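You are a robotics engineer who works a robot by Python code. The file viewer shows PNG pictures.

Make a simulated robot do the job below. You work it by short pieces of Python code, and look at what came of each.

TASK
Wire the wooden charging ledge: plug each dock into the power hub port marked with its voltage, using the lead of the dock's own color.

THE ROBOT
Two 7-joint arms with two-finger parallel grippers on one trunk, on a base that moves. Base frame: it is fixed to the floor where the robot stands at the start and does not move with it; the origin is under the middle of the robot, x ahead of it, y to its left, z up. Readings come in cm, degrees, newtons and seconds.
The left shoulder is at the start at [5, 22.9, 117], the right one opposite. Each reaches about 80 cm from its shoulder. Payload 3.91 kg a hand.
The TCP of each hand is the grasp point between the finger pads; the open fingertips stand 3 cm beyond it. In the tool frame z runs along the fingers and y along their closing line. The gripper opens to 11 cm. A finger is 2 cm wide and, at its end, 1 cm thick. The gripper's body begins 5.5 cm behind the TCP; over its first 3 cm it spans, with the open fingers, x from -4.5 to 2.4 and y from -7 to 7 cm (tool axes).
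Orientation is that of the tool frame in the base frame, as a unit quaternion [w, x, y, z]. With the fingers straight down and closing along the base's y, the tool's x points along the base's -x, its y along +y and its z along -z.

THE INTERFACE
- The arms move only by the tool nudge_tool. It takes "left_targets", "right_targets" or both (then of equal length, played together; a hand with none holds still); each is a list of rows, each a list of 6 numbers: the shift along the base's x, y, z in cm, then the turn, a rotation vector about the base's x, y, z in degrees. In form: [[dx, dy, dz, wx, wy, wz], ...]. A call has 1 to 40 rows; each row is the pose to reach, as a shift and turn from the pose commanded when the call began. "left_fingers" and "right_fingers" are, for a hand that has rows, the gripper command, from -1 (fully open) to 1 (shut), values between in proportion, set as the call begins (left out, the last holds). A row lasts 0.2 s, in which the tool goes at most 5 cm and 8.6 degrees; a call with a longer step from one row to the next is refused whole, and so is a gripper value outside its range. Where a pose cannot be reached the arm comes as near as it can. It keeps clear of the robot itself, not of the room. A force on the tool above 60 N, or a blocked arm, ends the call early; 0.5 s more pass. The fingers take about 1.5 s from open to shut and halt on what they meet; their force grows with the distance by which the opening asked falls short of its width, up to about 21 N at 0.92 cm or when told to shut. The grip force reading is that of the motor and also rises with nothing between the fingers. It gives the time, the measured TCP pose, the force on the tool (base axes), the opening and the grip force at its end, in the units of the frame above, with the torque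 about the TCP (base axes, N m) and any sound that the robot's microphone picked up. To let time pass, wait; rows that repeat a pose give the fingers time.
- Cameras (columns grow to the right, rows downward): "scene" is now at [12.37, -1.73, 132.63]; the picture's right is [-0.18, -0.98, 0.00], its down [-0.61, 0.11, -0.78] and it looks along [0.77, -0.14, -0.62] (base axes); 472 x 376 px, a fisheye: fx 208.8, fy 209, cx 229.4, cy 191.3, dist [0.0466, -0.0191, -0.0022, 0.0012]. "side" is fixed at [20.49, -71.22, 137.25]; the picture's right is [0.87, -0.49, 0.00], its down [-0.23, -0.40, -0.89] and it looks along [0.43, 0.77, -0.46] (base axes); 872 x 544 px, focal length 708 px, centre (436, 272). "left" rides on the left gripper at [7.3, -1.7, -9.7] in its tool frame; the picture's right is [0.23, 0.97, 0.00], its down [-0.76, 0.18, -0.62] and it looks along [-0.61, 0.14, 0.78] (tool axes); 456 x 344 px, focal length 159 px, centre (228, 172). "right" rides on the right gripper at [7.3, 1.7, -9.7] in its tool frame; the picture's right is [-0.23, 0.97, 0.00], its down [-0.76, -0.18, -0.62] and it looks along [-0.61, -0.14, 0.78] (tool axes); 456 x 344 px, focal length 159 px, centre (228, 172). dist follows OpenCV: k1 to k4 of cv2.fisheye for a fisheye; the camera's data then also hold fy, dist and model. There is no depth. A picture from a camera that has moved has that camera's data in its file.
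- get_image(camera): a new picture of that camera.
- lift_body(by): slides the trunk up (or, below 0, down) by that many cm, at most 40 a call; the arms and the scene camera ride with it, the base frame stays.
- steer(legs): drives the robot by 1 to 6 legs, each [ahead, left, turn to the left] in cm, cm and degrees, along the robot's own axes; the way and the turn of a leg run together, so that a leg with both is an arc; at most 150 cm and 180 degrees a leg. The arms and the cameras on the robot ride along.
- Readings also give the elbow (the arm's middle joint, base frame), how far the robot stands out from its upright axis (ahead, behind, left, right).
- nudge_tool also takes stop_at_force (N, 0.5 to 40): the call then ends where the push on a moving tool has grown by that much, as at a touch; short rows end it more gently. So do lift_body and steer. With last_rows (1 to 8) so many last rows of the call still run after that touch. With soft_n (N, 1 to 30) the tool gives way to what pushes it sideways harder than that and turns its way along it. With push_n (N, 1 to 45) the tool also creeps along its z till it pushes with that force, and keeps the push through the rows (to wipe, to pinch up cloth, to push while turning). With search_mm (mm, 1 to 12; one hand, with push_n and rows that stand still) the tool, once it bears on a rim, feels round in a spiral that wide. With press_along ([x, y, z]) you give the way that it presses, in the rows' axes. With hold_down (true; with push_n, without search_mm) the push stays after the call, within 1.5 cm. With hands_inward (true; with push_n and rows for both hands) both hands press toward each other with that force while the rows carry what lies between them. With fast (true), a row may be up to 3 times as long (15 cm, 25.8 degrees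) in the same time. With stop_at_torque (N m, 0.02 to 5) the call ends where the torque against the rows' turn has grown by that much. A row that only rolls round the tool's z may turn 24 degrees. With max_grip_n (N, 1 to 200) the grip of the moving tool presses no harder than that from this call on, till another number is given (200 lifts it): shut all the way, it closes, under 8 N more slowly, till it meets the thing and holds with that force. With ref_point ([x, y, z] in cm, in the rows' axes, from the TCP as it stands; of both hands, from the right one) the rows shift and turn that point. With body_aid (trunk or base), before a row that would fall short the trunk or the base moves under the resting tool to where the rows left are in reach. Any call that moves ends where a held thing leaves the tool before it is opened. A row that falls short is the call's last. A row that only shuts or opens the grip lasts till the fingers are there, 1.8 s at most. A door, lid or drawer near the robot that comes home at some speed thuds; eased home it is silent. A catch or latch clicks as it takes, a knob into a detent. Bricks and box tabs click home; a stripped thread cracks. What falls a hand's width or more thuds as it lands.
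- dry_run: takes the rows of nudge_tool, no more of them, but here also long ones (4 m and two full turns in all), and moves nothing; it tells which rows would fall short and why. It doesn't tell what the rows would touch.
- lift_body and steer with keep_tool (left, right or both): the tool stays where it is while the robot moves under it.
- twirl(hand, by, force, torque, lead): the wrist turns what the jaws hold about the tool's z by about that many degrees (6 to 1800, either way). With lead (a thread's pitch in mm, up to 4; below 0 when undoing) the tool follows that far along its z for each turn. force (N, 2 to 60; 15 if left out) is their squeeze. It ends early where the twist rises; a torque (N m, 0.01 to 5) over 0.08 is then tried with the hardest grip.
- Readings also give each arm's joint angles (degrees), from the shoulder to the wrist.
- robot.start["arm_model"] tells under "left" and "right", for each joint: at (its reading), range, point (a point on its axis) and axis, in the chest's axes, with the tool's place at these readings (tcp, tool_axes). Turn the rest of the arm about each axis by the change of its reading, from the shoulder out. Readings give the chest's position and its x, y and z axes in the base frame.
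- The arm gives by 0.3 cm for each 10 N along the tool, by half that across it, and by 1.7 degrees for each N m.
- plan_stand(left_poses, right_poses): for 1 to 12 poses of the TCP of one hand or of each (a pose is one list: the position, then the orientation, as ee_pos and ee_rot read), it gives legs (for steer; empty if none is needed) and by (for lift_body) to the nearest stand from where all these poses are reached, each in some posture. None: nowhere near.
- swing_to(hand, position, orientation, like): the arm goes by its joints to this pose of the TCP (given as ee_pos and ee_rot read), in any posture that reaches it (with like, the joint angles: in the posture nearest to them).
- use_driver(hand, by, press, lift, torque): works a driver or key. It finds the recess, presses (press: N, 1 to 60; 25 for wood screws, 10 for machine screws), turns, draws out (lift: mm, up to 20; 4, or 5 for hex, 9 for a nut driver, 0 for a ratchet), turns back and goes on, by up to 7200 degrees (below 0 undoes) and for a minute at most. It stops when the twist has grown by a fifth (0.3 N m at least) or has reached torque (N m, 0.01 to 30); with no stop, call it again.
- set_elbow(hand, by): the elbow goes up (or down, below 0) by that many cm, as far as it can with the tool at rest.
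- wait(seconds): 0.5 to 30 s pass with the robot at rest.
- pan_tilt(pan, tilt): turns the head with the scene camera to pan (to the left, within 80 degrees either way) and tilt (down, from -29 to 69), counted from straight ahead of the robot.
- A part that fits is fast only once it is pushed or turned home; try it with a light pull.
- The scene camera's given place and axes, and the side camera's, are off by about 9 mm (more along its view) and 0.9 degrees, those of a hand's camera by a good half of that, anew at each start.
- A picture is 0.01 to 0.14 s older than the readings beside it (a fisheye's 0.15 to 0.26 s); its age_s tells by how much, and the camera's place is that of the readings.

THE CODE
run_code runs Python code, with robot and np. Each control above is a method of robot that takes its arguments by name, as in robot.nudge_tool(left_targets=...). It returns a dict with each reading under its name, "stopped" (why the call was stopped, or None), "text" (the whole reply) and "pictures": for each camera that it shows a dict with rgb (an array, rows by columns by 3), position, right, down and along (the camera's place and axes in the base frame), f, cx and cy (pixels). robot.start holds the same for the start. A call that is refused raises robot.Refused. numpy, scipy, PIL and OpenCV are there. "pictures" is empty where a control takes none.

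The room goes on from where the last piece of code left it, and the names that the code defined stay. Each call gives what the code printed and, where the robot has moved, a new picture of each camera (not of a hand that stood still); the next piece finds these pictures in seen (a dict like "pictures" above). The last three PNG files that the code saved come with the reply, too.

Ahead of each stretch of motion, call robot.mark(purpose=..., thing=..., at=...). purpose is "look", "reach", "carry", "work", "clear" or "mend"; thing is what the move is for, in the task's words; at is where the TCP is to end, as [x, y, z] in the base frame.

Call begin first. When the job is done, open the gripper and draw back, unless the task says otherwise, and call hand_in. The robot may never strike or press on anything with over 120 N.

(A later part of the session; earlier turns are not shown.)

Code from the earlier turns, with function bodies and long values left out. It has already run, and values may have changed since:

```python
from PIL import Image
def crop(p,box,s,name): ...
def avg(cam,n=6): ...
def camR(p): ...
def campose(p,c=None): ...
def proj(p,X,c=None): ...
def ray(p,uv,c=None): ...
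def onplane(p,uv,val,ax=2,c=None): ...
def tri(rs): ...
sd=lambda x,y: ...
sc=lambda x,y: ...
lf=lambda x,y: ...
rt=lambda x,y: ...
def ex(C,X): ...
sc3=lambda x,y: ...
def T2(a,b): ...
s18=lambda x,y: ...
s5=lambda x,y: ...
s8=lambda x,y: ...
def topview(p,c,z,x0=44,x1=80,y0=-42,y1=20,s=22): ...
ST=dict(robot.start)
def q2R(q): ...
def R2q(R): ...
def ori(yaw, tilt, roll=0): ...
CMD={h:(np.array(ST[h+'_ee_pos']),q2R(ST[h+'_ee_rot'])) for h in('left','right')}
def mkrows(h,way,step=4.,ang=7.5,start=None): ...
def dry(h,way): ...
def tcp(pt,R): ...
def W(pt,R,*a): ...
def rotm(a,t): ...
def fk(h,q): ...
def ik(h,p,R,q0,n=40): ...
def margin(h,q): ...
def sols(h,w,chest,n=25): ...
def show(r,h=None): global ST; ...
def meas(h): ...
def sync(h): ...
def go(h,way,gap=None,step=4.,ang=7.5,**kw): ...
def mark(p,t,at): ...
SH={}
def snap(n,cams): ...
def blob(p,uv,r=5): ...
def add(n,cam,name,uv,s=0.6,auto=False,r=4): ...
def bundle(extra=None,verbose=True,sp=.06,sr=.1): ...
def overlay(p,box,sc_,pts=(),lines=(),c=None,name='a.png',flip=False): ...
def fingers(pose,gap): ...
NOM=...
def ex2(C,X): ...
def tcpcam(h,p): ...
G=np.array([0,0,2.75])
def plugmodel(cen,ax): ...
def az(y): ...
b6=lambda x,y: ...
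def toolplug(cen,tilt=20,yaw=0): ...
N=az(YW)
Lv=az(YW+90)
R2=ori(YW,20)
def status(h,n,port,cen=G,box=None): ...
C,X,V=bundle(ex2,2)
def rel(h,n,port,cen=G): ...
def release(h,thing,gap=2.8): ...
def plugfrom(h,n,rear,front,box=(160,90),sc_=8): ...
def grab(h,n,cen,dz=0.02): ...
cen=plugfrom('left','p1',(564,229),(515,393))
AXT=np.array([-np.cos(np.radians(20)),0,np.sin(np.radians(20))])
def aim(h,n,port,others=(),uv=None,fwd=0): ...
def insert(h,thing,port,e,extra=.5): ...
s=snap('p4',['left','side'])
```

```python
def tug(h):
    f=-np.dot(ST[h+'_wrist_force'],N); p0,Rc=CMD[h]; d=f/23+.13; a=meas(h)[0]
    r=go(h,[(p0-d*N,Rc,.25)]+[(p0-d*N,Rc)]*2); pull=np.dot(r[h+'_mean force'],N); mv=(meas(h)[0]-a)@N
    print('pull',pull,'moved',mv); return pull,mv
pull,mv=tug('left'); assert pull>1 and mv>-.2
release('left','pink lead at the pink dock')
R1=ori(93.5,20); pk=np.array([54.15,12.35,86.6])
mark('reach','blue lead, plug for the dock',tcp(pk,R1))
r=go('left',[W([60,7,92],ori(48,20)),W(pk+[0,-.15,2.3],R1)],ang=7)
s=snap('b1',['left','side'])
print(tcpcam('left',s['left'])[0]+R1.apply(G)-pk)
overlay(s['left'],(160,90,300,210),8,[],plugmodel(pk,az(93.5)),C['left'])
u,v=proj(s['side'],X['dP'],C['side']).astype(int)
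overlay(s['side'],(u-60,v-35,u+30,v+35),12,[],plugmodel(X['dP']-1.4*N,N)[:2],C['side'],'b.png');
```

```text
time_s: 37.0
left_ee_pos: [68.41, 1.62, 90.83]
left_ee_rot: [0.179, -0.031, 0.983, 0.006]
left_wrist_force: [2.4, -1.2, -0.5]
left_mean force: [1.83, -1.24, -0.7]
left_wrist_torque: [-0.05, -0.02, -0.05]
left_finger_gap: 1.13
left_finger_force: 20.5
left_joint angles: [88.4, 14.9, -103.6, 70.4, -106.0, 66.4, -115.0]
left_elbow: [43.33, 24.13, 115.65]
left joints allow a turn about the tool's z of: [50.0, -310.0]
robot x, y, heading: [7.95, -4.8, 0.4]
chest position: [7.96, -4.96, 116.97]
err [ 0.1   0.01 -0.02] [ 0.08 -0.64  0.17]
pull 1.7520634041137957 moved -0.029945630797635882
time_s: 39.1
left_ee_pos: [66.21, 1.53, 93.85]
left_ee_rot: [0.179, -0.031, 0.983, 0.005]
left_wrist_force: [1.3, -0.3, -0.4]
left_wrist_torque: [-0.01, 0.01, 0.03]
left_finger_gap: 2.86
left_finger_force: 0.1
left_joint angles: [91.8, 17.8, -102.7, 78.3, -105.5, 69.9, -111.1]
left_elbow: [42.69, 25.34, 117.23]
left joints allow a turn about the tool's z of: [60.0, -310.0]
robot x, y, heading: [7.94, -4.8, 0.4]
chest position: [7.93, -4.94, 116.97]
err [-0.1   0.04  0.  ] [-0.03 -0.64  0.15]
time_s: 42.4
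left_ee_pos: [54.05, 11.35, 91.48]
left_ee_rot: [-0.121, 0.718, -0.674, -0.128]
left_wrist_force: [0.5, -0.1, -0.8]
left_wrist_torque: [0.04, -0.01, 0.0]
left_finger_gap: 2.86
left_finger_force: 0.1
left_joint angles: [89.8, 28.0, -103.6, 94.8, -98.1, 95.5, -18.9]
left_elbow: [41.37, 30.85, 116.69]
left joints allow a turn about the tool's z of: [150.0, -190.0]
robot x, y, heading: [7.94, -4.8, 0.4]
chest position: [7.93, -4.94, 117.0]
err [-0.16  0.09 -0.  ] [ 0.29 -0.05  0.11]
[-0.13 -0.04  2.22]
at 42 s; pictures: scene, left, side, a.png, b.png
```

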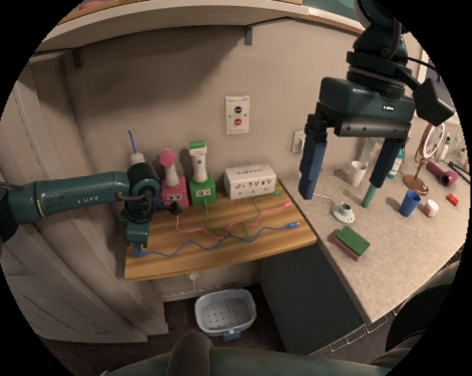

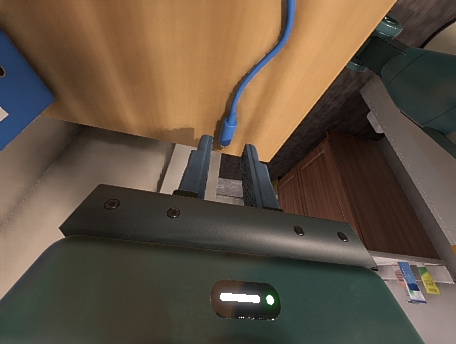

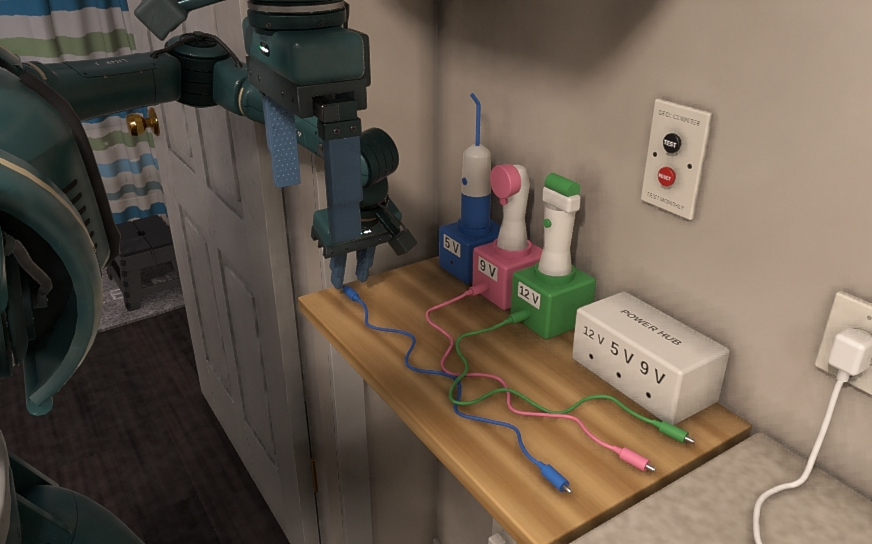

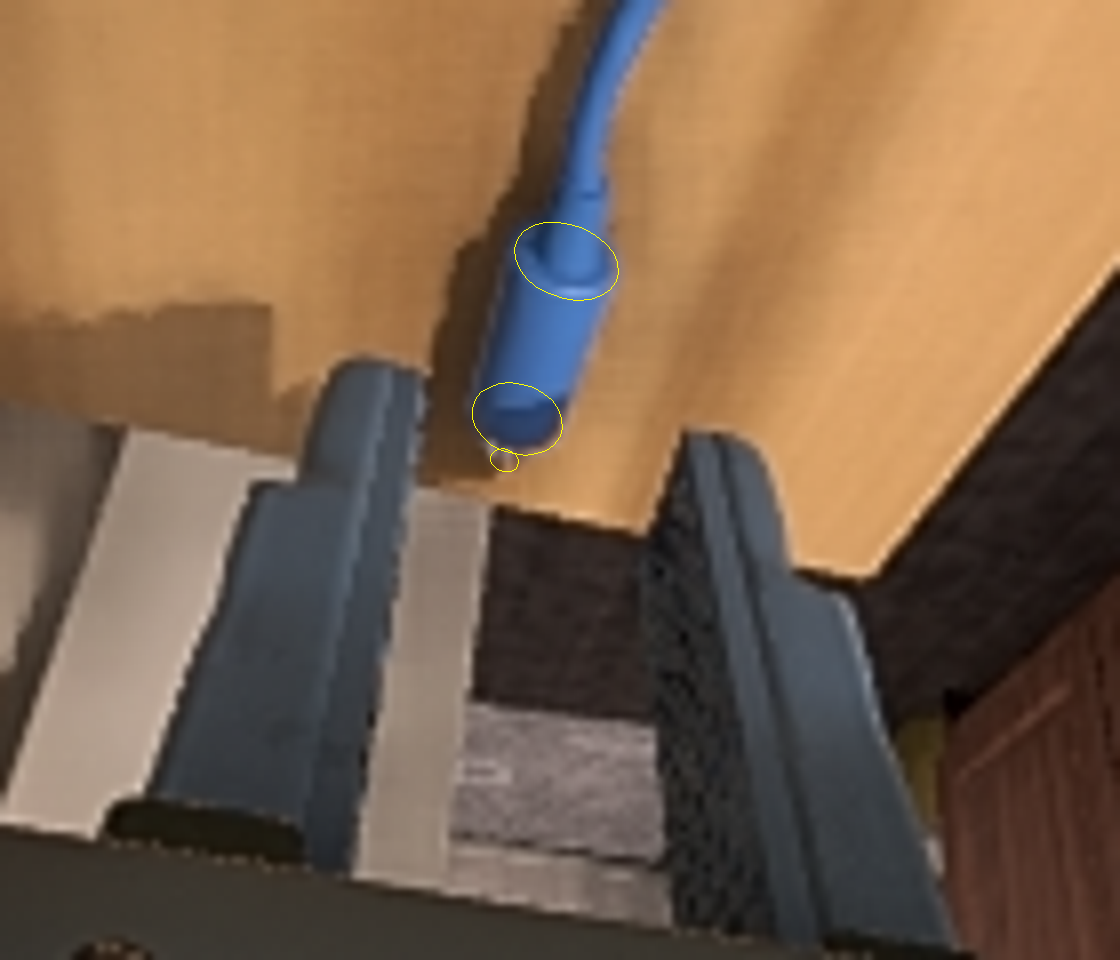

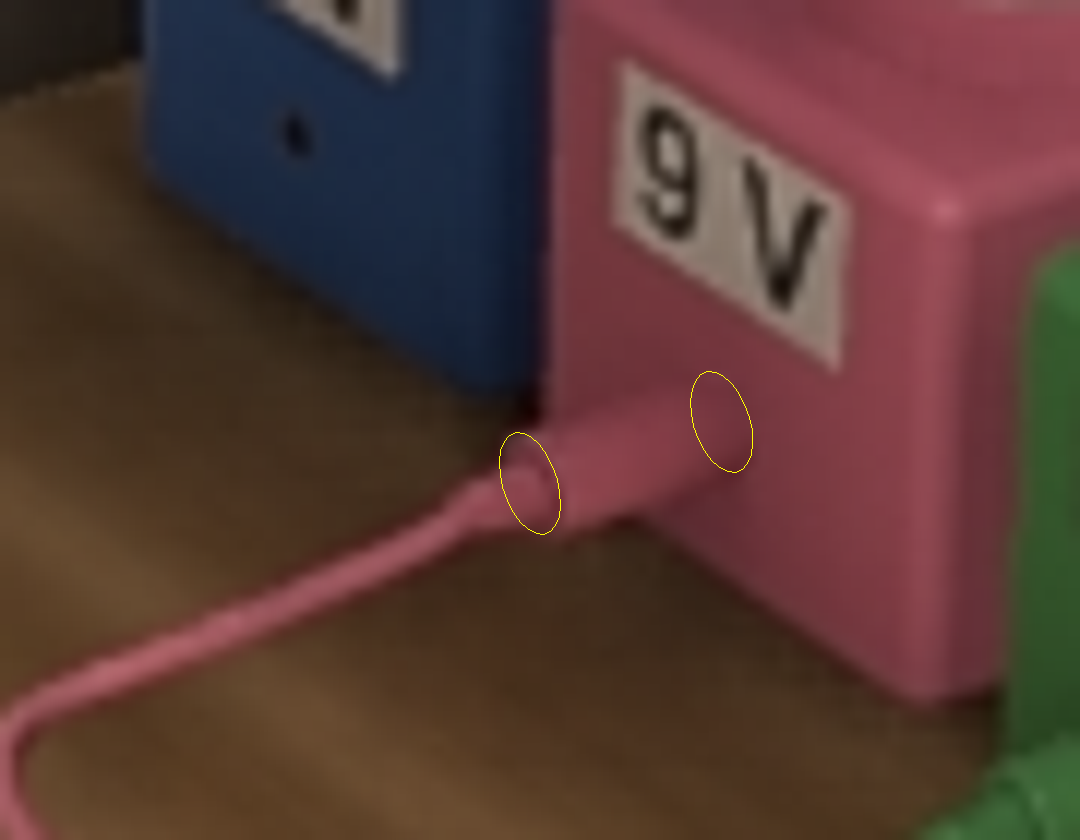

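```python
cen=plugfrom('left','b1',(566,256),(518,413))
grab('left','b1',cen)
s=snap('b2',['left'])
overlay(dict(NOM['left'],rgb=s['left']['rgb']),(180,110,280,190),12,[],toolplug(G),C['left'],'c.png')
assert 1.0<ST['left_finger_gap']<1.3
mark('carry','blue lead to the blue 5 V dock',tcp(X['dB']-1.4*N,R2))
r=go('left',[W([54.4,11.9,89],ori(90,20),1.5),W([59,10,89.5],ori(48,20)),W(X['dB']-5.5*N+[0,0,.3],ori(8,20)),W(X['dB']-4.0*N,R2,1)],ang=7)
s=snap('b3',['left','side']); status('left','b3','dB')
```

```text
plug [54.17 12.28 86.6 ] len 2.7582896377294097 yaw 93.70514922046901
shift [ 0.15 -0.06 -2.24]
time_s: 43.6
left_ee_pos: [54.29, 11.19, 89.17]
left_ee_rot: [-0.122, 0.717, -0.674, -0.129]
left_wrist_force: [0.4, 0.0, -0.6]
left_wrist_torque: [0.01, 0.01, 0.0]
left_finger_gap: 2.86
left_finger_force: 0.1
left_joint angles: [87.5, 27.0, -104.8, 93.0, -100.0, 93.5, -19.1]
left_elbow: [41.17, 30.17, 115.2]
left joints allow a turn about the tool's z of: [150.0, -200.0]
robot x, y, heading: [7.94, -4.8, 0.4]
chest position: [7.93, -4.94, 117.0]
err [-0.07 -0.01 -0.07] [ 0.46 -0.03  0.03]
time_s: 44.8
left_ee_pos: [54.3, 11.19, 89.17]
left_ee_rot: [-0.122, 0.717, -0.674, -0.129]
left_wrist_force: [0.3, 0.2, 0.4]
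left_mean force: [0.2, 0.22, -0.03]
left_wrist_torque: [0.02, 0.0, -0.03]
left_finger_gap: 1.16
left_finger_force: 21.0
left_joint angles: [87.5, 27.0, -104.8, 93.0, -100.0, 93.5, -19.1]
left_elbow: [41.17, 30.17, 115.2]
left joints allow a turn about the tool's z of: [150.0, -200.0]
robot x, y, heading: [7.94, -4.8, 0.4]
chest position: [7.93, -4.94, 117.0]
err [-0.06 -0.01 -0.07] [ 0.46 -0.03  0.03]
time_s: 48.5
left_ee_pos: [65.35, 10.7, 90.8]
left_ee_rot: [0.178, -0.031, 0.984, 0.006]
left_wrist_force: [-0.8, 0.1, 0.3]
left_wrist_torque: [0.0, -0.05, 0.01]
left_finger_gap: 1.16
left_finger_force: 21.2
left_joint angles: [90.7, 31.7, -106.2, 86.5, -107.7, 64.3, -115.0]
left_elbow: [40.32, 32.58, 116.47]
left joints allow a turn about the tool's z of: [60.0, -320.0]
robot x, y, heading: [7.94, -4.8, 0.4]
chest position: [7.94, -4.95, 117.0]
err [-0.04  0.22 -0.08] [ 0.08 -0.5   0.17]
tip rel port (along,left,up) [-1.73  0.09 -0.01] cmd err [-0.06  0.08 -0.04] rot err [ 0.01 -0.59  0.15]
at 48 s; pictures: scene, left, side, c.png, a.png, b.png
```

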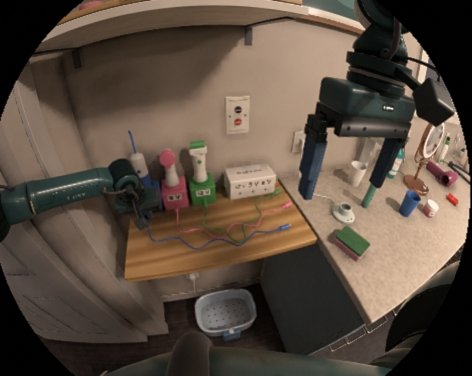

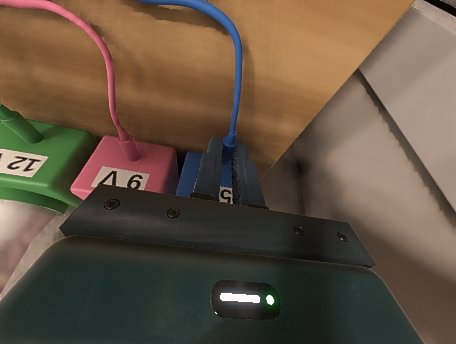

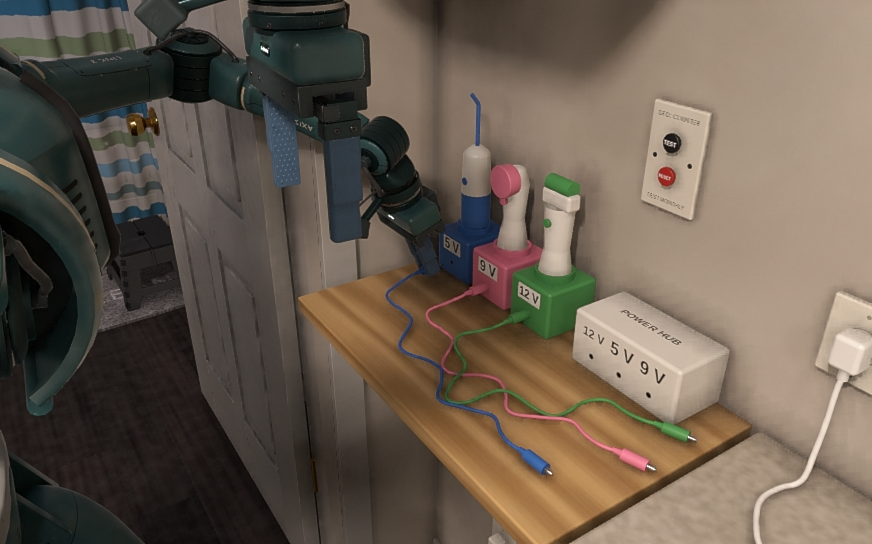

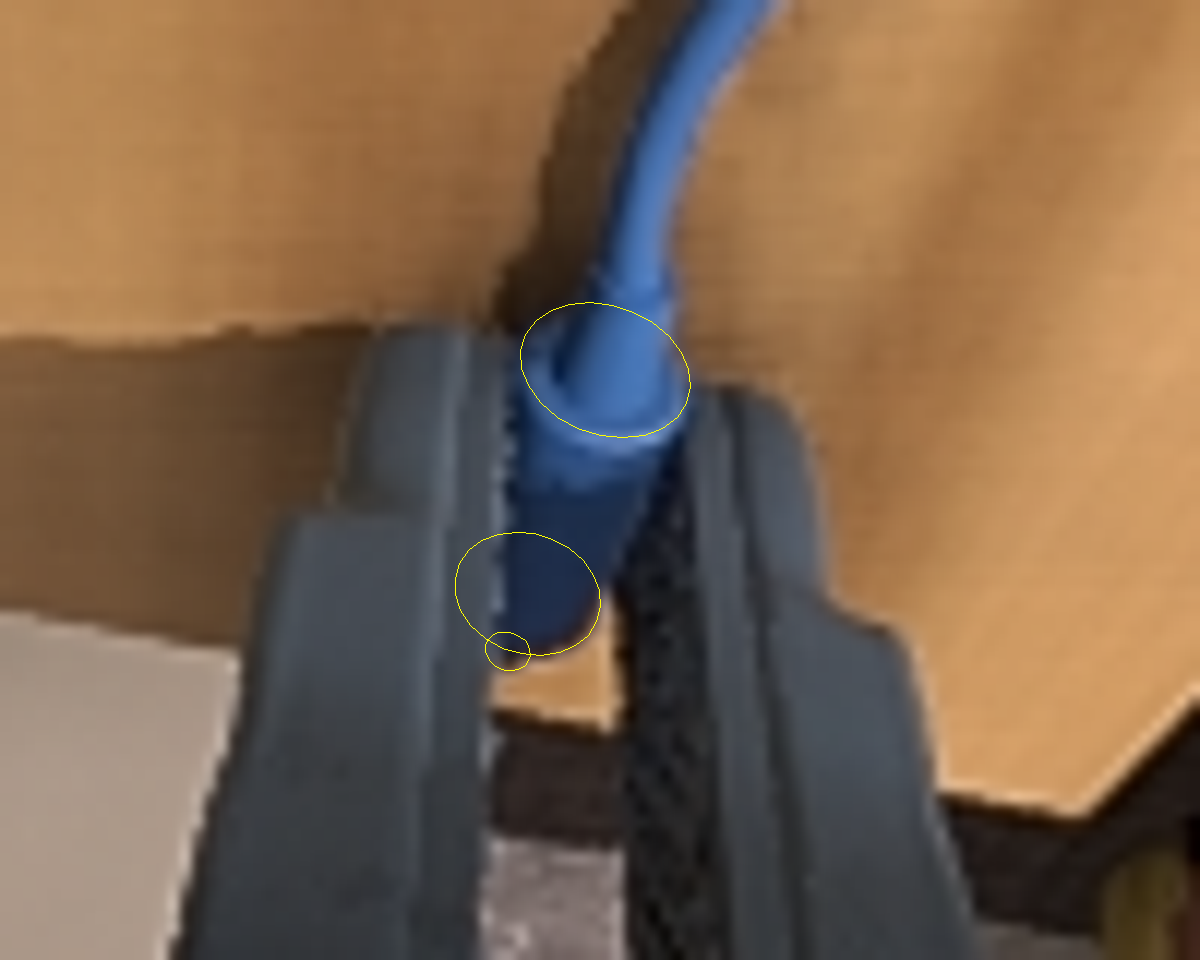

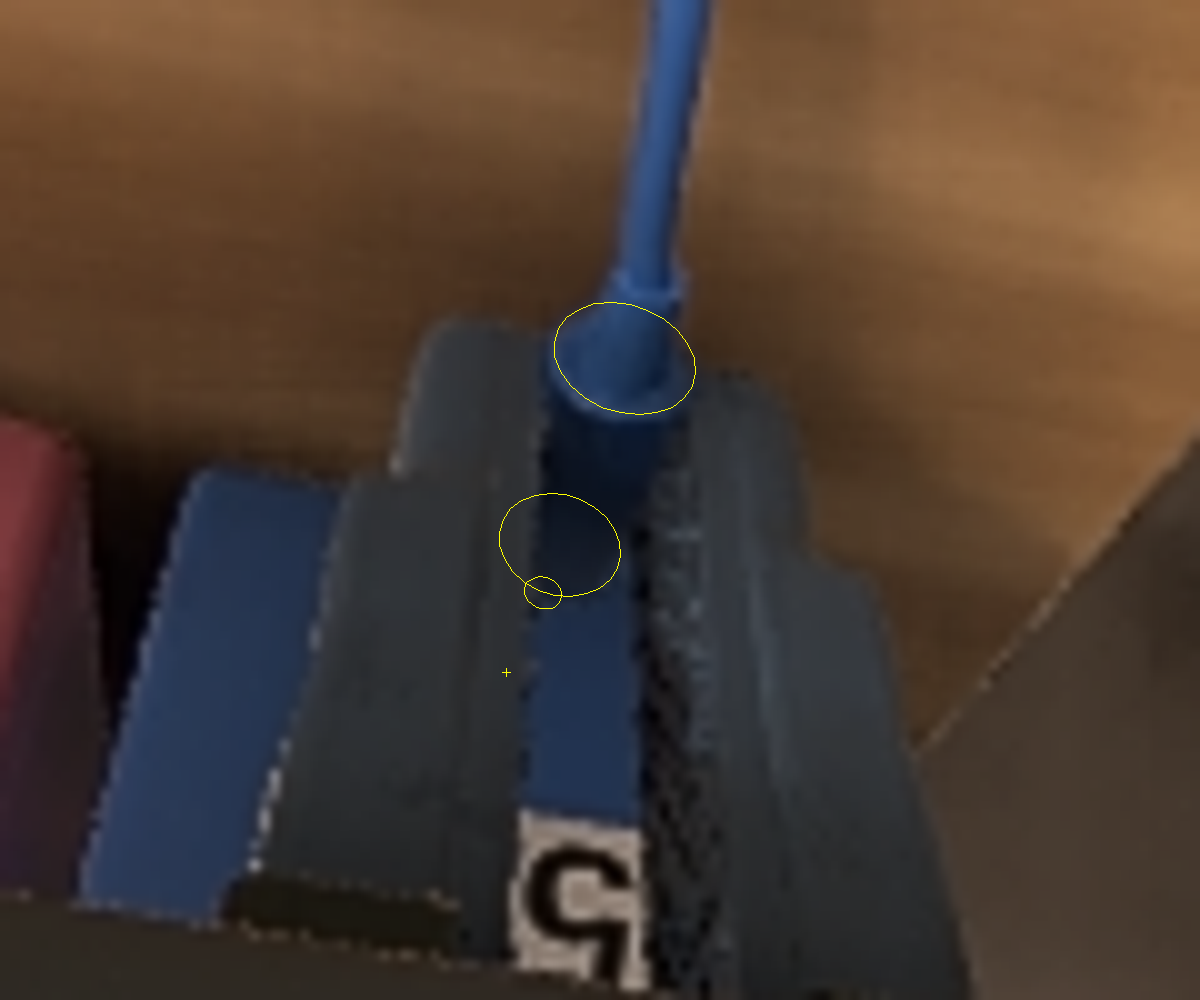

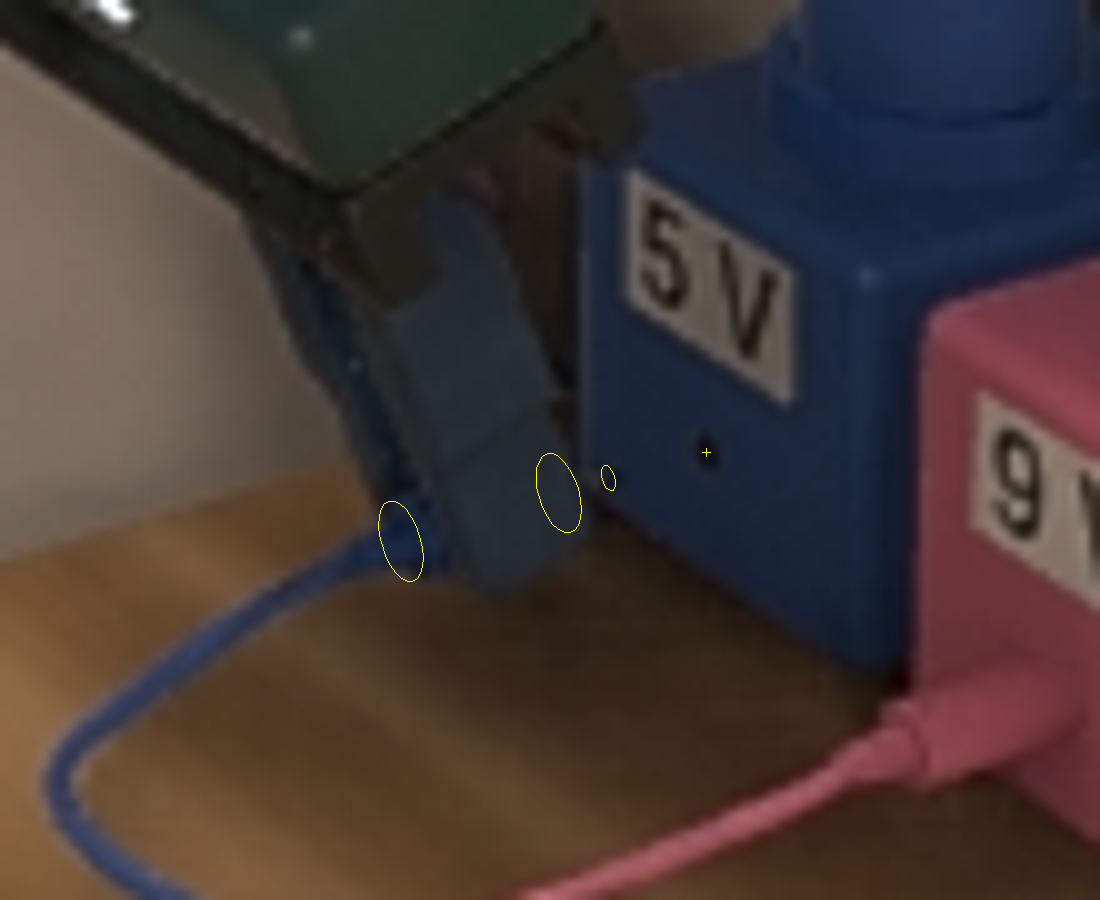

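```python
r=insert('left','blue lead into the blue 5 V dock','dB',[-1.65,.15,-.03])
s=snap('b4',['left','side','scene']); status('left','b4','dB')
Image.fromarray(topview(s['side'],C['side'],86.6,44,76,-40,16,26)).save('c.png')
```

```text
time_s: 51.6
left_ee_pos: [67.86, 10.56, 90.93]
left_ee_rot: [0.172, -0.031, 0.985, 0.007]
left_wrist_force: [-12.6, 0.8, 2.4]
left_wrist_torque: [0.03, 0.3, 0.05]
left_finger_gap: 1.16
left_finger_force: 20.9
left_joint angles: [89.7, 28.0, -105.0, 77.8, -104.5, 64.2, -120.8]
left_elbow: [41.23, 30.72, 116.32]
left joints allow a turn about the tool's z of: [50.0, -300.0]
robot x, y, heading: [7.93, -4.8, 0.4]
chest position: [7.83, -4.92, 117.11]
heard: snap
err [-0.66  0.04  0.02] [0.17 0.19 0.19]
tip rel port (along,left,up) [ 0.85  0.04 -0.03] cmd err [-0.57  0.13 -0.04] rot err [0.2  0.22 0.29]
at 52 s; pictures: scene, left, side, a.png, b.png, c.png
```

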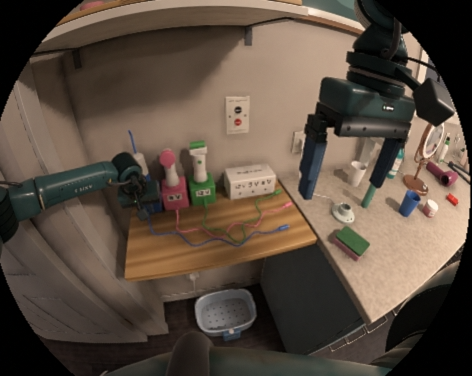

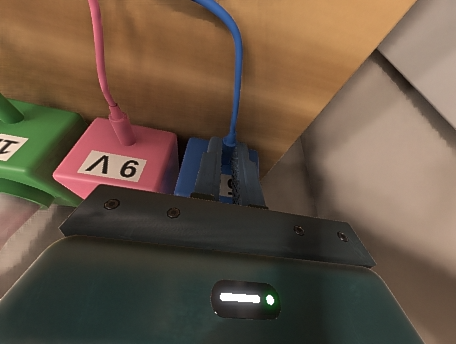

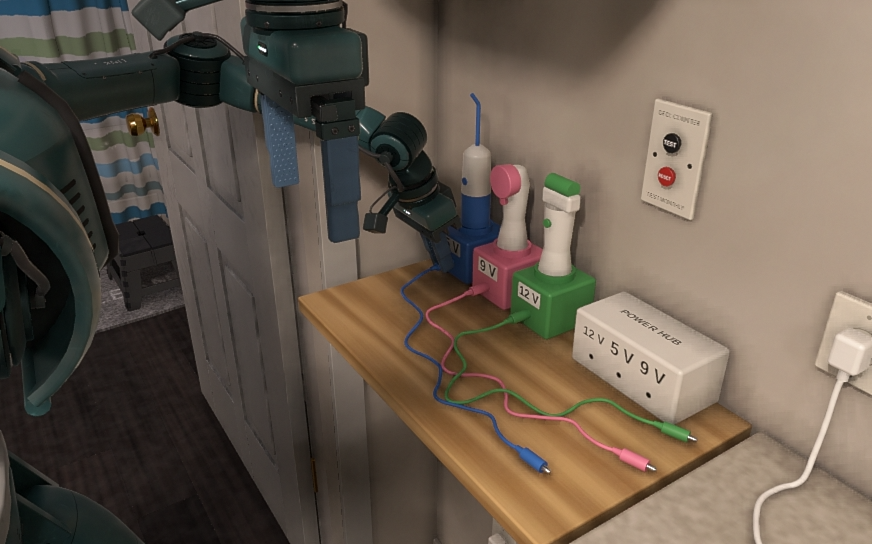

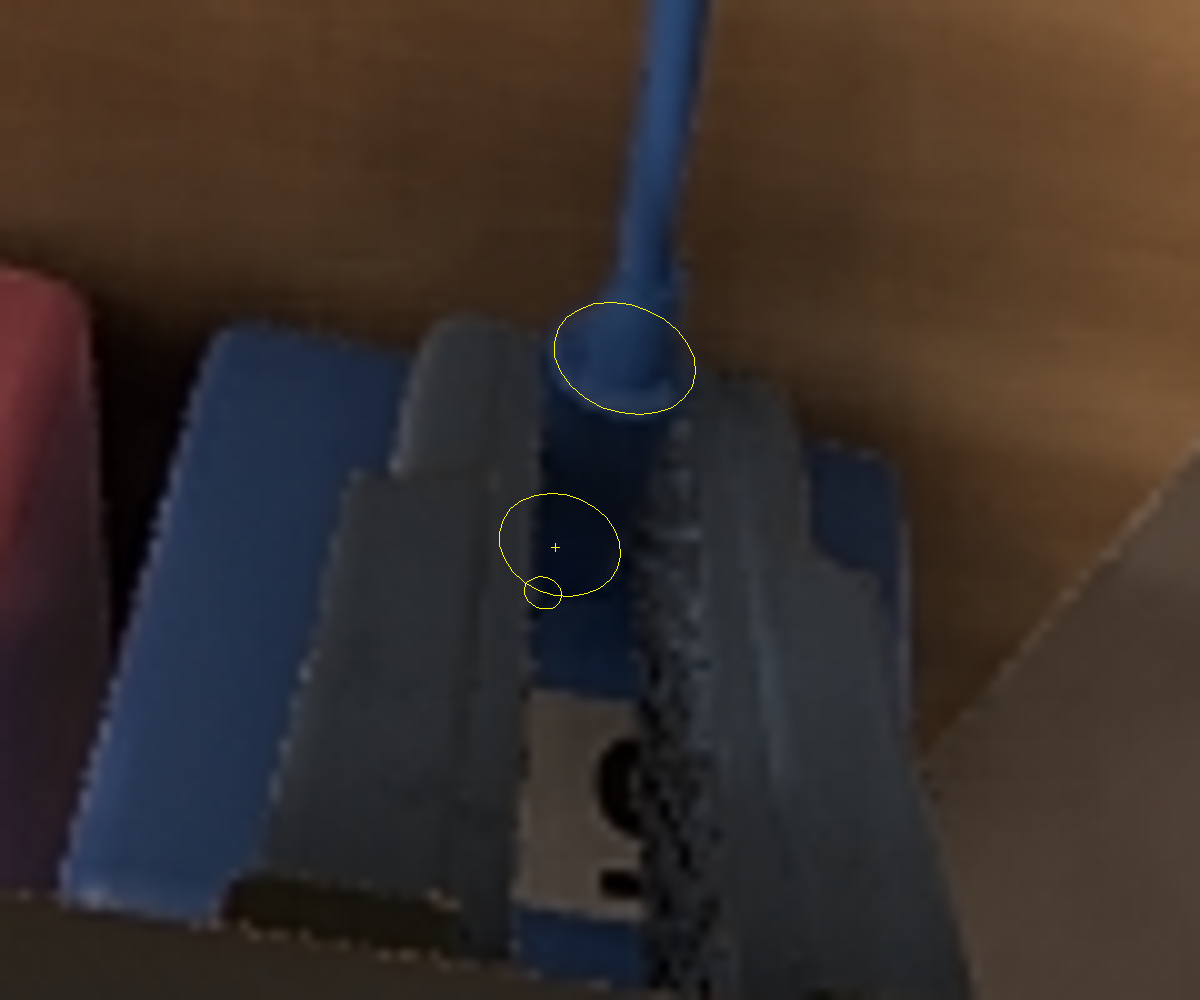

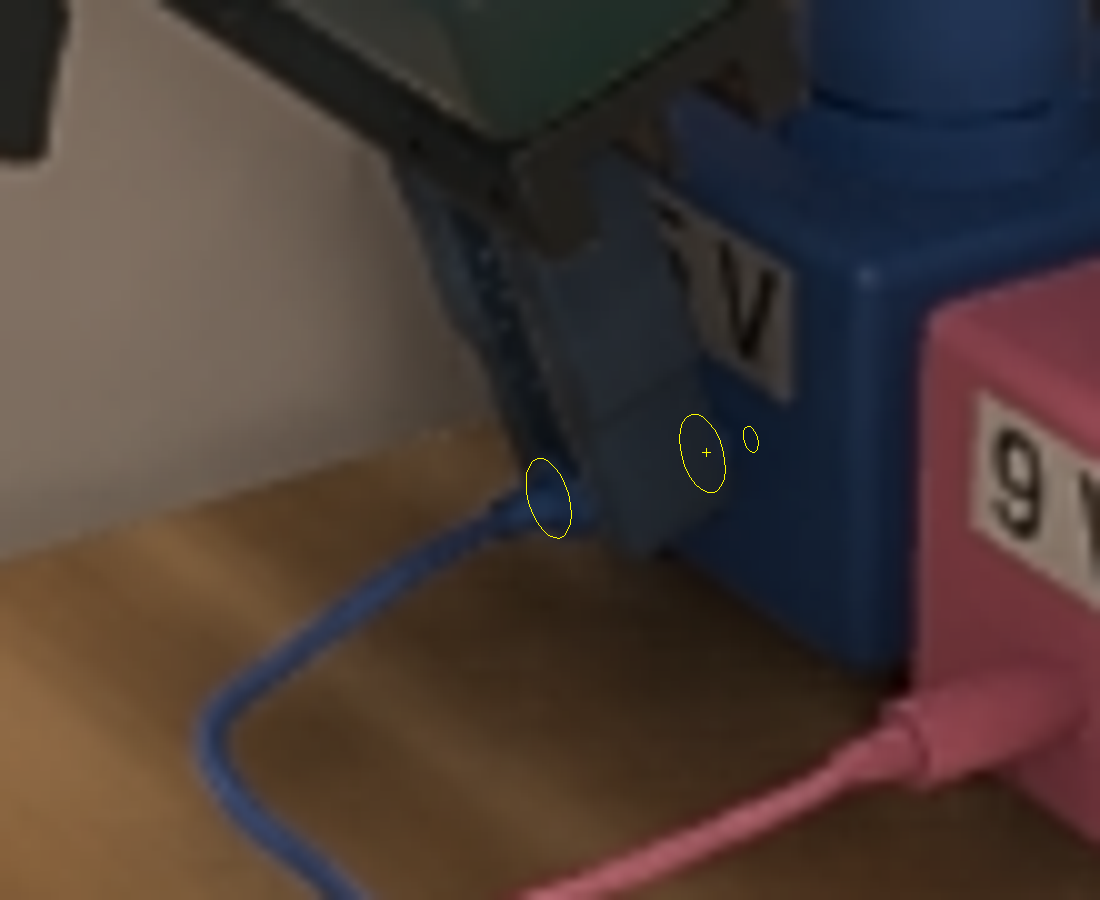

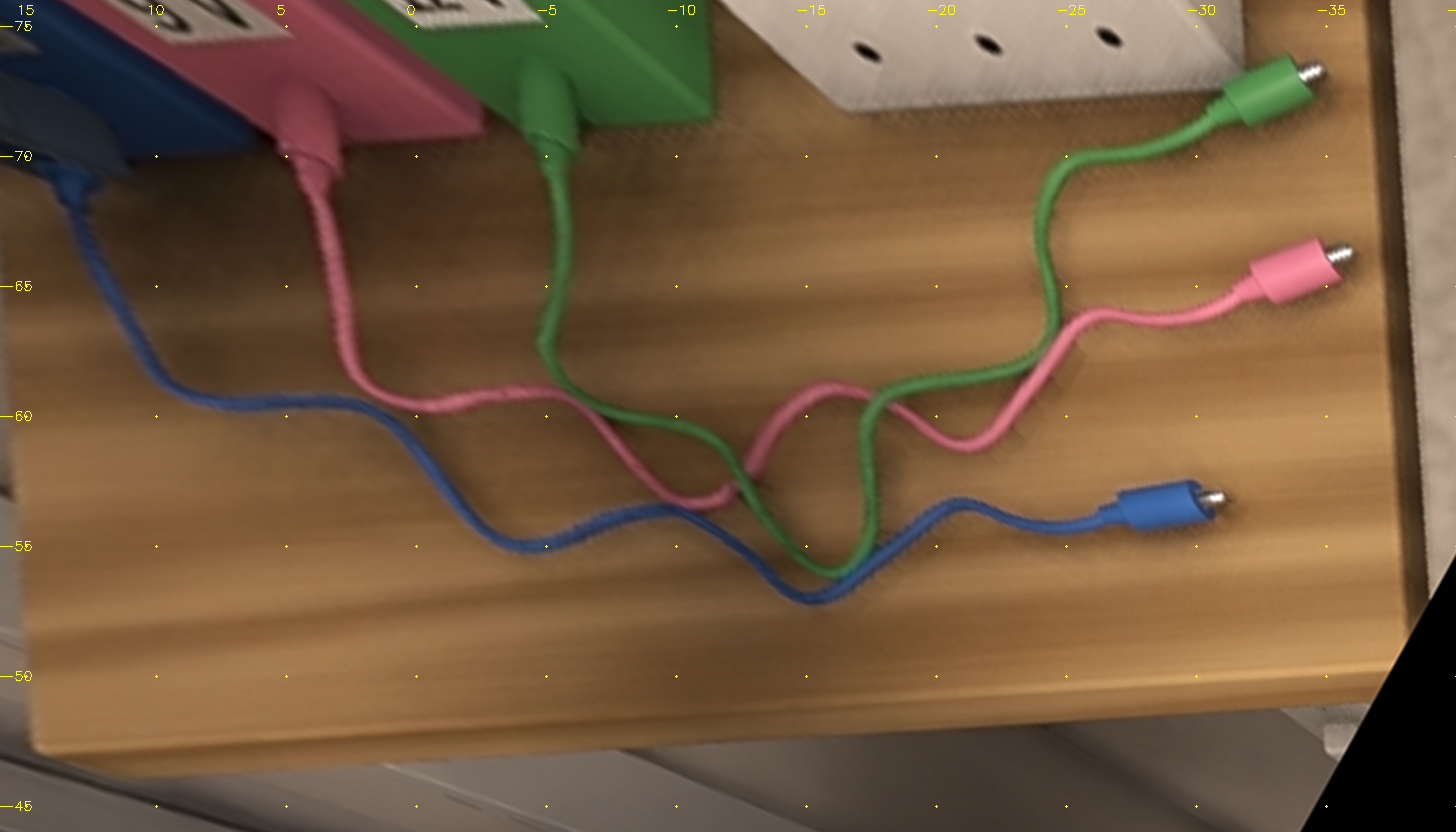

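```python
pull,mv=tug('left'); assert pull>1 and mv>-.2
p0,Rc=CMD['left']; e=np.array([48,10,103.])
mark('clear','blue lead at the blue dock',e)
r=go('left',[(p0+.08*N,Rc)]*3+[(p0-2*N+[0,0,3],Rc,1.3),(e,ori(-10,18))],gap=5)
s=snap('b5',['left','side','scene','right'])
u,v=proj(s['side'],X['dB'],C['side']).astype(int)
overlay(s['side'],(u-45,v-30,u+105,v+80),9,[],sum([plugmodel(X[k]-1.4*N,N)[:2] for k in['dB','dP','dG']],[]),C['side'],'a.png')
Image.fromarray(topview(s['side'],C['side'],86.6,53,77,-38,-20,50)).save('b.png')
crop(s['side'],(640,390,730,460),12,'c.png')
```

```text
time_s: 52.7
left_ee_pos: [67.82, 10.57, 90.89]
left_ee_rot: [0.179, -0.032, 0.983, 0.006]
left_wrist_force: [3.2, 1.1, 0.3]
left_mean force: [1.85, 1.22, -0.43]
left_wrist_torque: [0.02, -0.05, 0.0]
left_finger_gap: 1.16
left_finger_force: 20.9
left_joint angles: [91.0, 28.4, -106.9, 79.2, -104.6, 62.9, -119.3]
left_elbow: [40.83, 31.14, 116.51]
left joints allow a turn about the tool's z of: [50.0, -300.0]
robot x, y, heading: [7.95, -4.8, 0.4]
chest position: [7.92, -4.97, 116.84]
err [-0.02  0.09 -0.02] [ 0.06 -0.64  0.28]
pull 1.9200637574733475 moved -0.039325732935492984
time_s: 56.4
left_ee_pos: [47.84, 9.92, 102.92]
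left_ee_rot: [0.163, 0.083, 0.983, -0.013]
left_wrist_force: [-0.9, 1.3, 0.2]
left_wrist_torque: [0.01, 0.03, -0.01]
left_finger_gap: 5.04
left_finger_force: 0.0
left_joint angles: [108.1, 48.5, -101.1, 128.7, -97.0, 78.4, -108.4]
left_elbow: [34.06, 39.99, 123.47]
left joints allow a turn about the tool's z of: [60.0, -280.0]
robot x, y, heading: [7.94, -4.8, 0.4]
chest position: [8.01, -5.02, 117.03]
err [-0.16 -0.08 -0.08] [-0.06 -0.83  0.36]
at 56 s; pictures: scene, left, side, a.png, b.png, c.png
```

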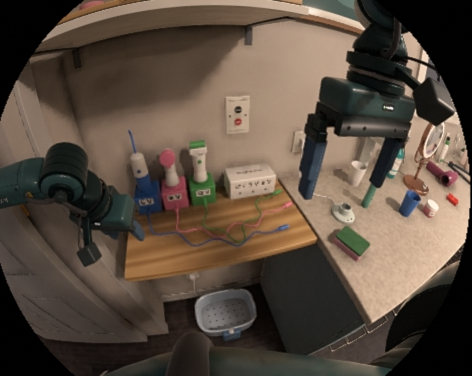

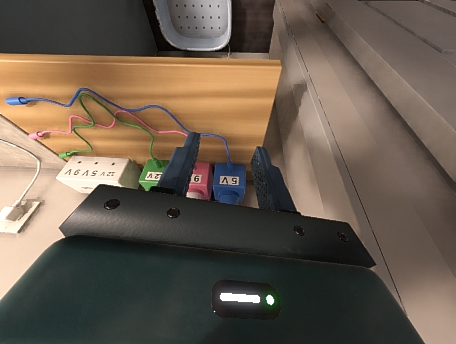

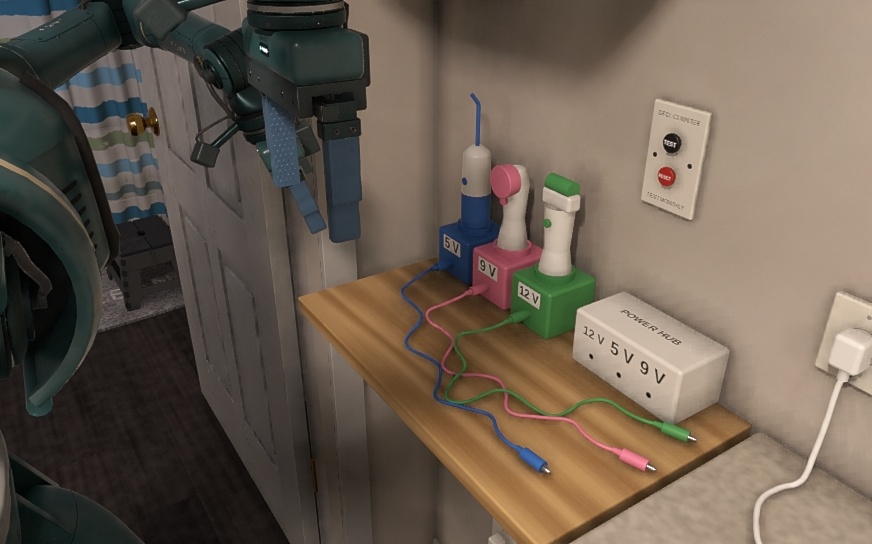

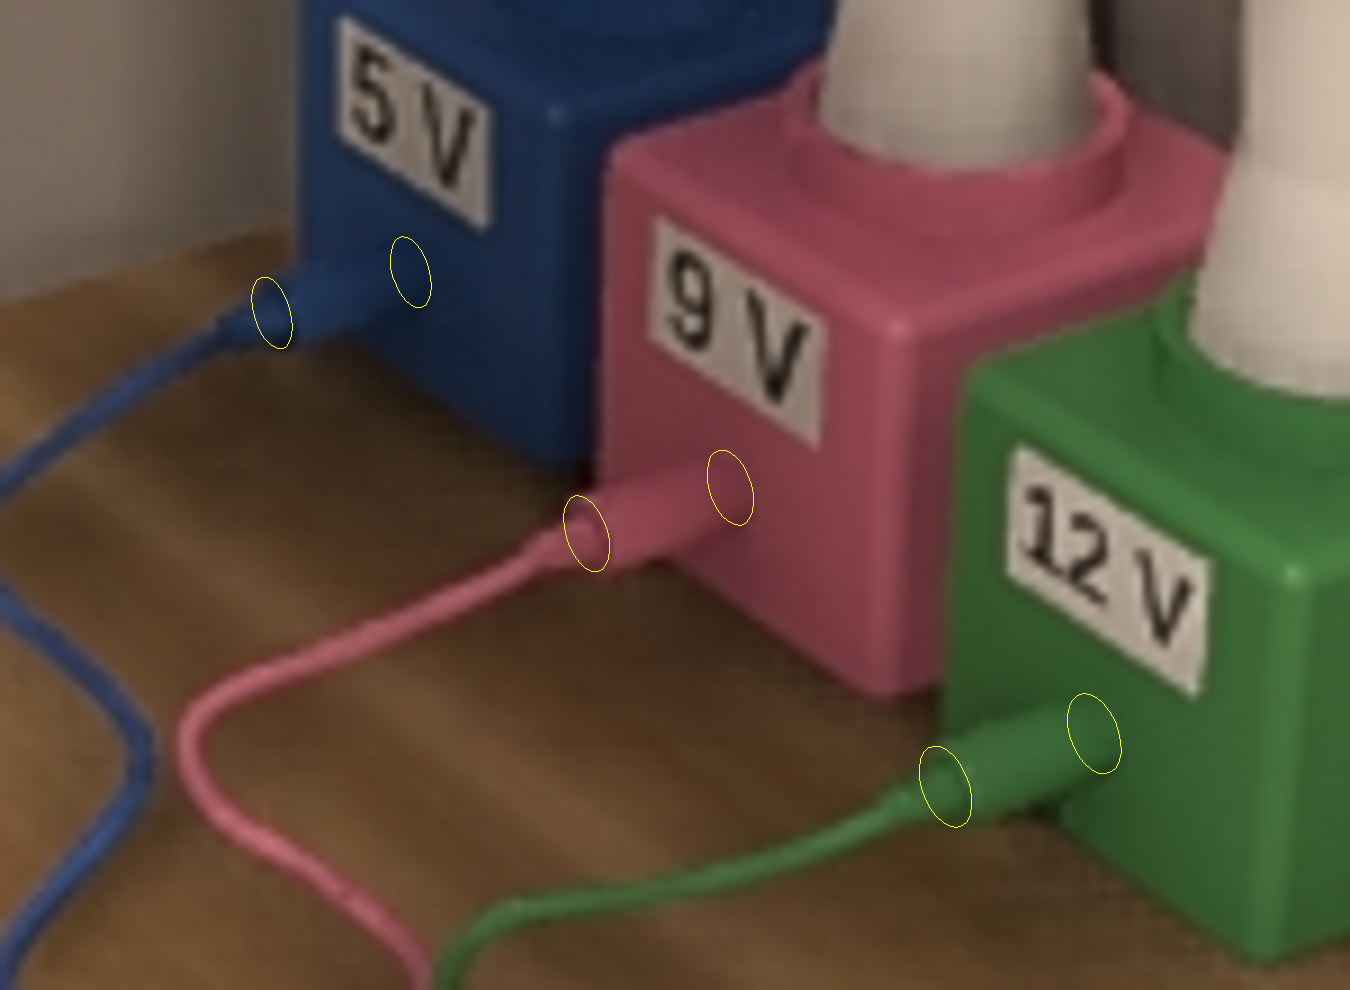

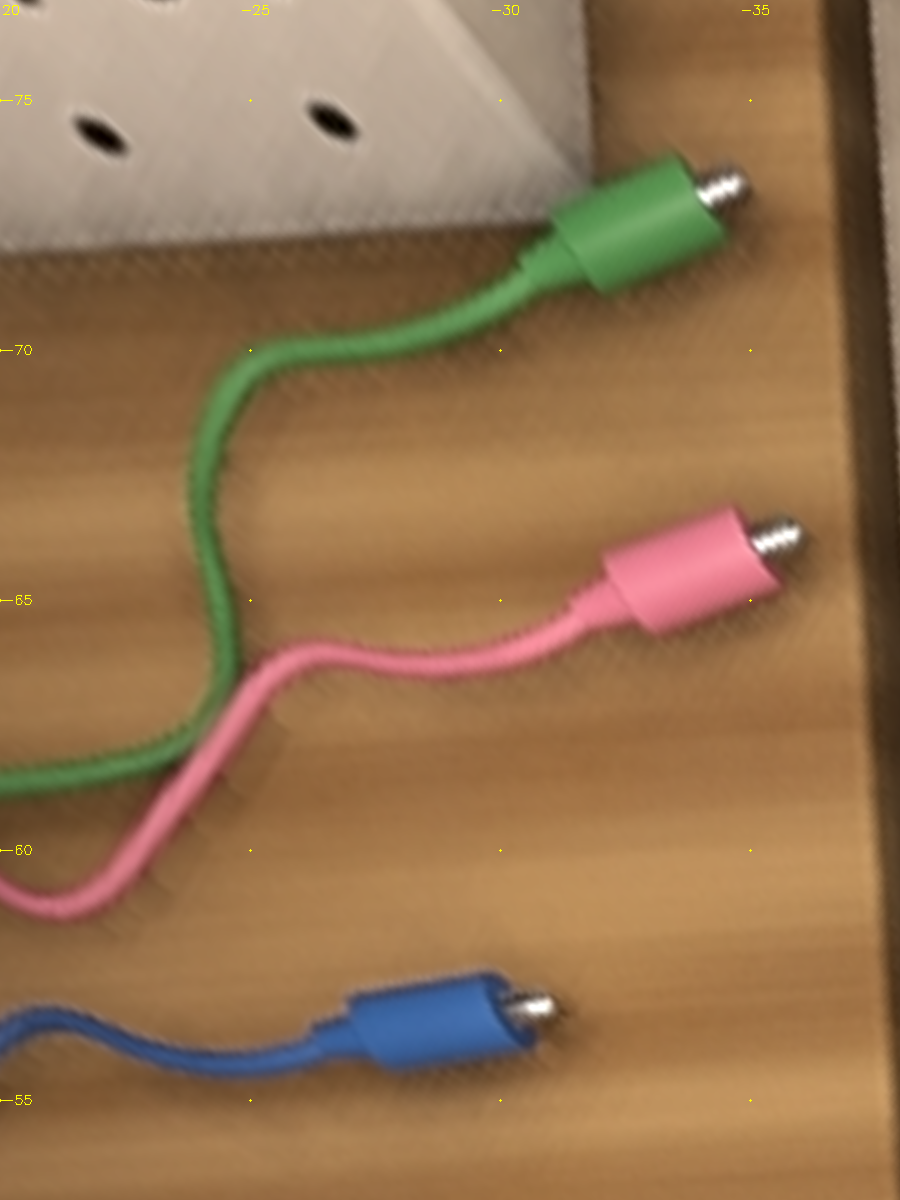

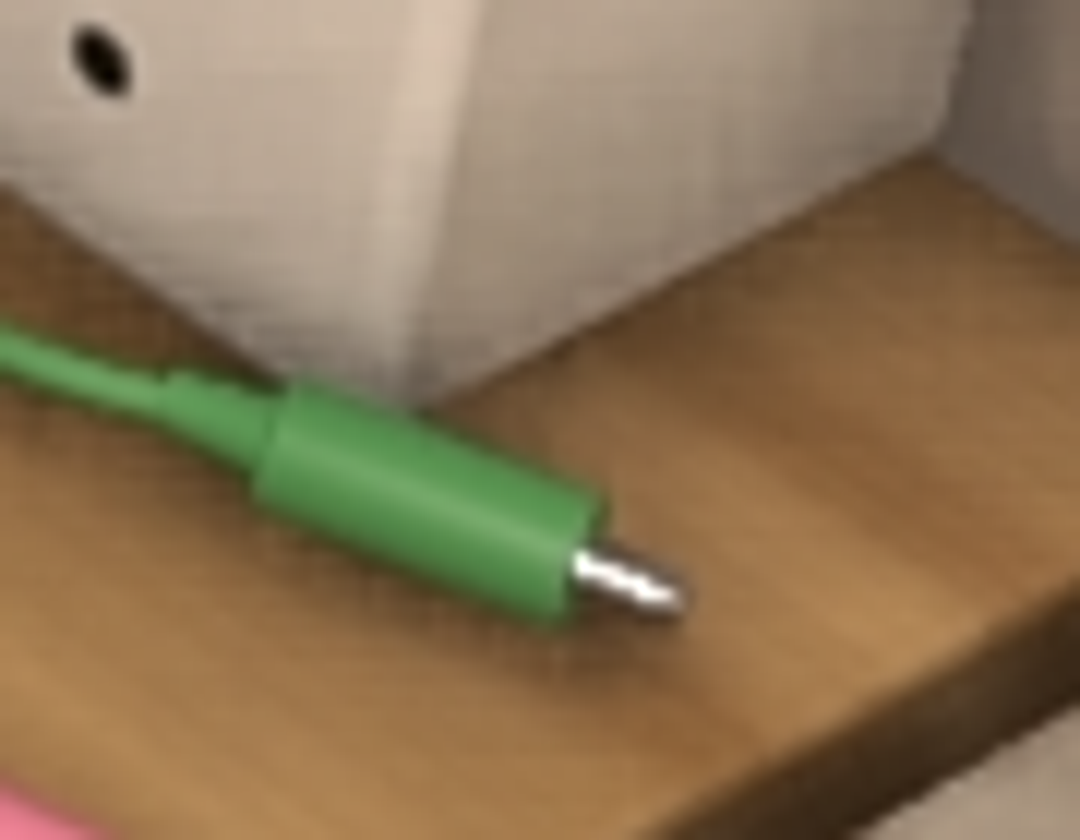

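```python
chest=np.array(ST['chest position']); q0=np.array(ST['right_joint angles'])
def simswing(p,R,like):
    q1,ok=ik('right',np.array(p)-chest,R,like); print(ok,q1.round())
    for t in np.linspace(0,1,9):
        x,M,Ps,As=fk('right',q0+(q1-q0)*t); print('  tcp',(x+chest).round(),'wrist',(Ps[5]+chest).round(),'elbow',(Ps[3]+chest).round(),'z',M[:,2].round(1))
    return q1
simswing([58,-30,102],ori(-45,12),[95,38,-105,85,-100,80,-100])
simswing([45,-28,108],ori(-30,10),[110,52,-110,115,-90,85,-90])
for w in [W([72.5,-33.3,86.7],ori(-86.5,0)),W([72.5,-33.3,86.7],ori(-86.5,0,3)),W([69.3,-32.7,86.6],ori(-80,20))]:
    q,ok=ik('right',w[0]-chest,w[1],[85,20,-100,45,-100,85,-70]); print(ok,q.round(),fk('right',q)[2][5]+chest)
# camera housing size
sg=SH['g4']; p,R=tcpcam('left',sg['left']); Rc_,tc=campose(sg['left'],C['left'])
def boxl(Rm,t,lo,hi):
    L=[]
    for z in(lo[2],hi[2]): L.append(t+np.array([[lo[0],lo[1],z],[hi[0],lo[1],z],[hi[0],hi[1],z],[lo[0],hi[1],z],[lo[0],lo[1],z]])@Rm.T)
    return L
overlay(sg['side'],(400,240,470,310),10,[tc],boxl(Rc_,tc,[-1.5,-1.5,-3],[1.5,1.5,0]),C['side']);
```

```text
True [ 103.   47. -101.  100.  -94.   89.  -83.]
  tcp [ 37. -25. 120.] wrist [ 37. -25. 139.] elbow [ 18. -47. 141.] z [-0.  0. -1.]
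  tcp [ 40. -33. 121.] wrist [ 37. -35. 140.] elbow [ 13. -52. 137.] z [ 0.1  0.1 -1. ]
  tcp [ 41. -40. 120.] wrist [ 37. -44. 138.] elbow [ 10. -56. 131.] z [ 0.2  0.2 -1. ]
  tcp [ 43. -43. 115.] wrist [ 38. -49. 133.] elbow [ 11. -58. 124.] z [ 0.2  0.3 -0.9]
  tcp [ 45. -43. 110.] wrist [ 41. -51. 127.] elbow [ 14. -59. 119.] z [ 0.2  0.4 -0.9]
  tcp [ 49. -40. 106.] wrist [ 46. -48. 123.] elbow [ 19. -58. 115.] z [ 0.1  0.4 -0.9]
  tcp [ 52. -36. 103.] wrist [ 50. -42. 121.] elbow [ 25. -56. 115.] z [ 0.1  0.3 -0.9]
  tcp [ 55. -32. 101.] wrist [ 54. -34. 120.] elbow [ 31. -53. 117.] z [ 0.1  0.1 -1. ]
  tcp [ 58. -30. 102.] wrist [ 55. -27. 121.] elbow [ 35. -49. 122.] z [ 0.1 -0.1 -1. ]
True [ 120.   58. -104.  127.  -80.   92.  -83.]
  tcp [ 37. -25. 120.] wrist [ 37. -25. 139.] elbow [ 18. -47. 141.] z [-0.  0. -1.]
  tcp [ 38. -32. 121.] wrist [ 36. -33. 139.] elbow [ 12. -52. 137.] z [ 0.1  0.1 -1. ]
  tcp [ 38. -37. 119.] wrist [ 34. -41. 138.] elbow [  9. -55. 132.] z [ 0.2  0.2 -1. ]
  tcp [ 38. -39. 116.] wrist [ 34. -45. 134.] elbow [  8. -57. 126.] z [ 0.2  0.3 -0.9]
  tcp [ 39. -38. 113.] wrist [ 36. -45. 130.] elbow [ 11. -59. 120.] z [ 0.2  0.4 -0.9]
  tcp [ 41. -35. 110.] wrist [ 39. -43. 128.] elbow [ 16. -59. 118.] z [ 0.1  0.4 -0.9]
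  tcp [ 43. -31. 109.] wrist [ 41. -37. 127.] elbow [ 21. -58. 118.] z [ 0.1  0.3 -0.9]
  tcp [ 44. -29. 108.] wrist [ 42. -32. 127.] elbow [ 26. -56. 120.] z [ 0.1  0.2 -1. ]
  tcp [ 45. -28. 108.] wrist [ 42. -26. 127.] elbow [ 29. -53. 126.] z [ 0.2 -0.1 -1. ]
True [ 82.  18. -92.  26. -90.  82. -85.] [ 72.48 -33.3  108.45]
True [ 82.  23. -92.  36. -91.  78. -80.] [ 71.35 -33.37 108.42]
True [  85.   24. -103.   55. -104.   84.  -66.] [ 68.   -25.38 107.04]
at 56 s; pictures: a.png
```

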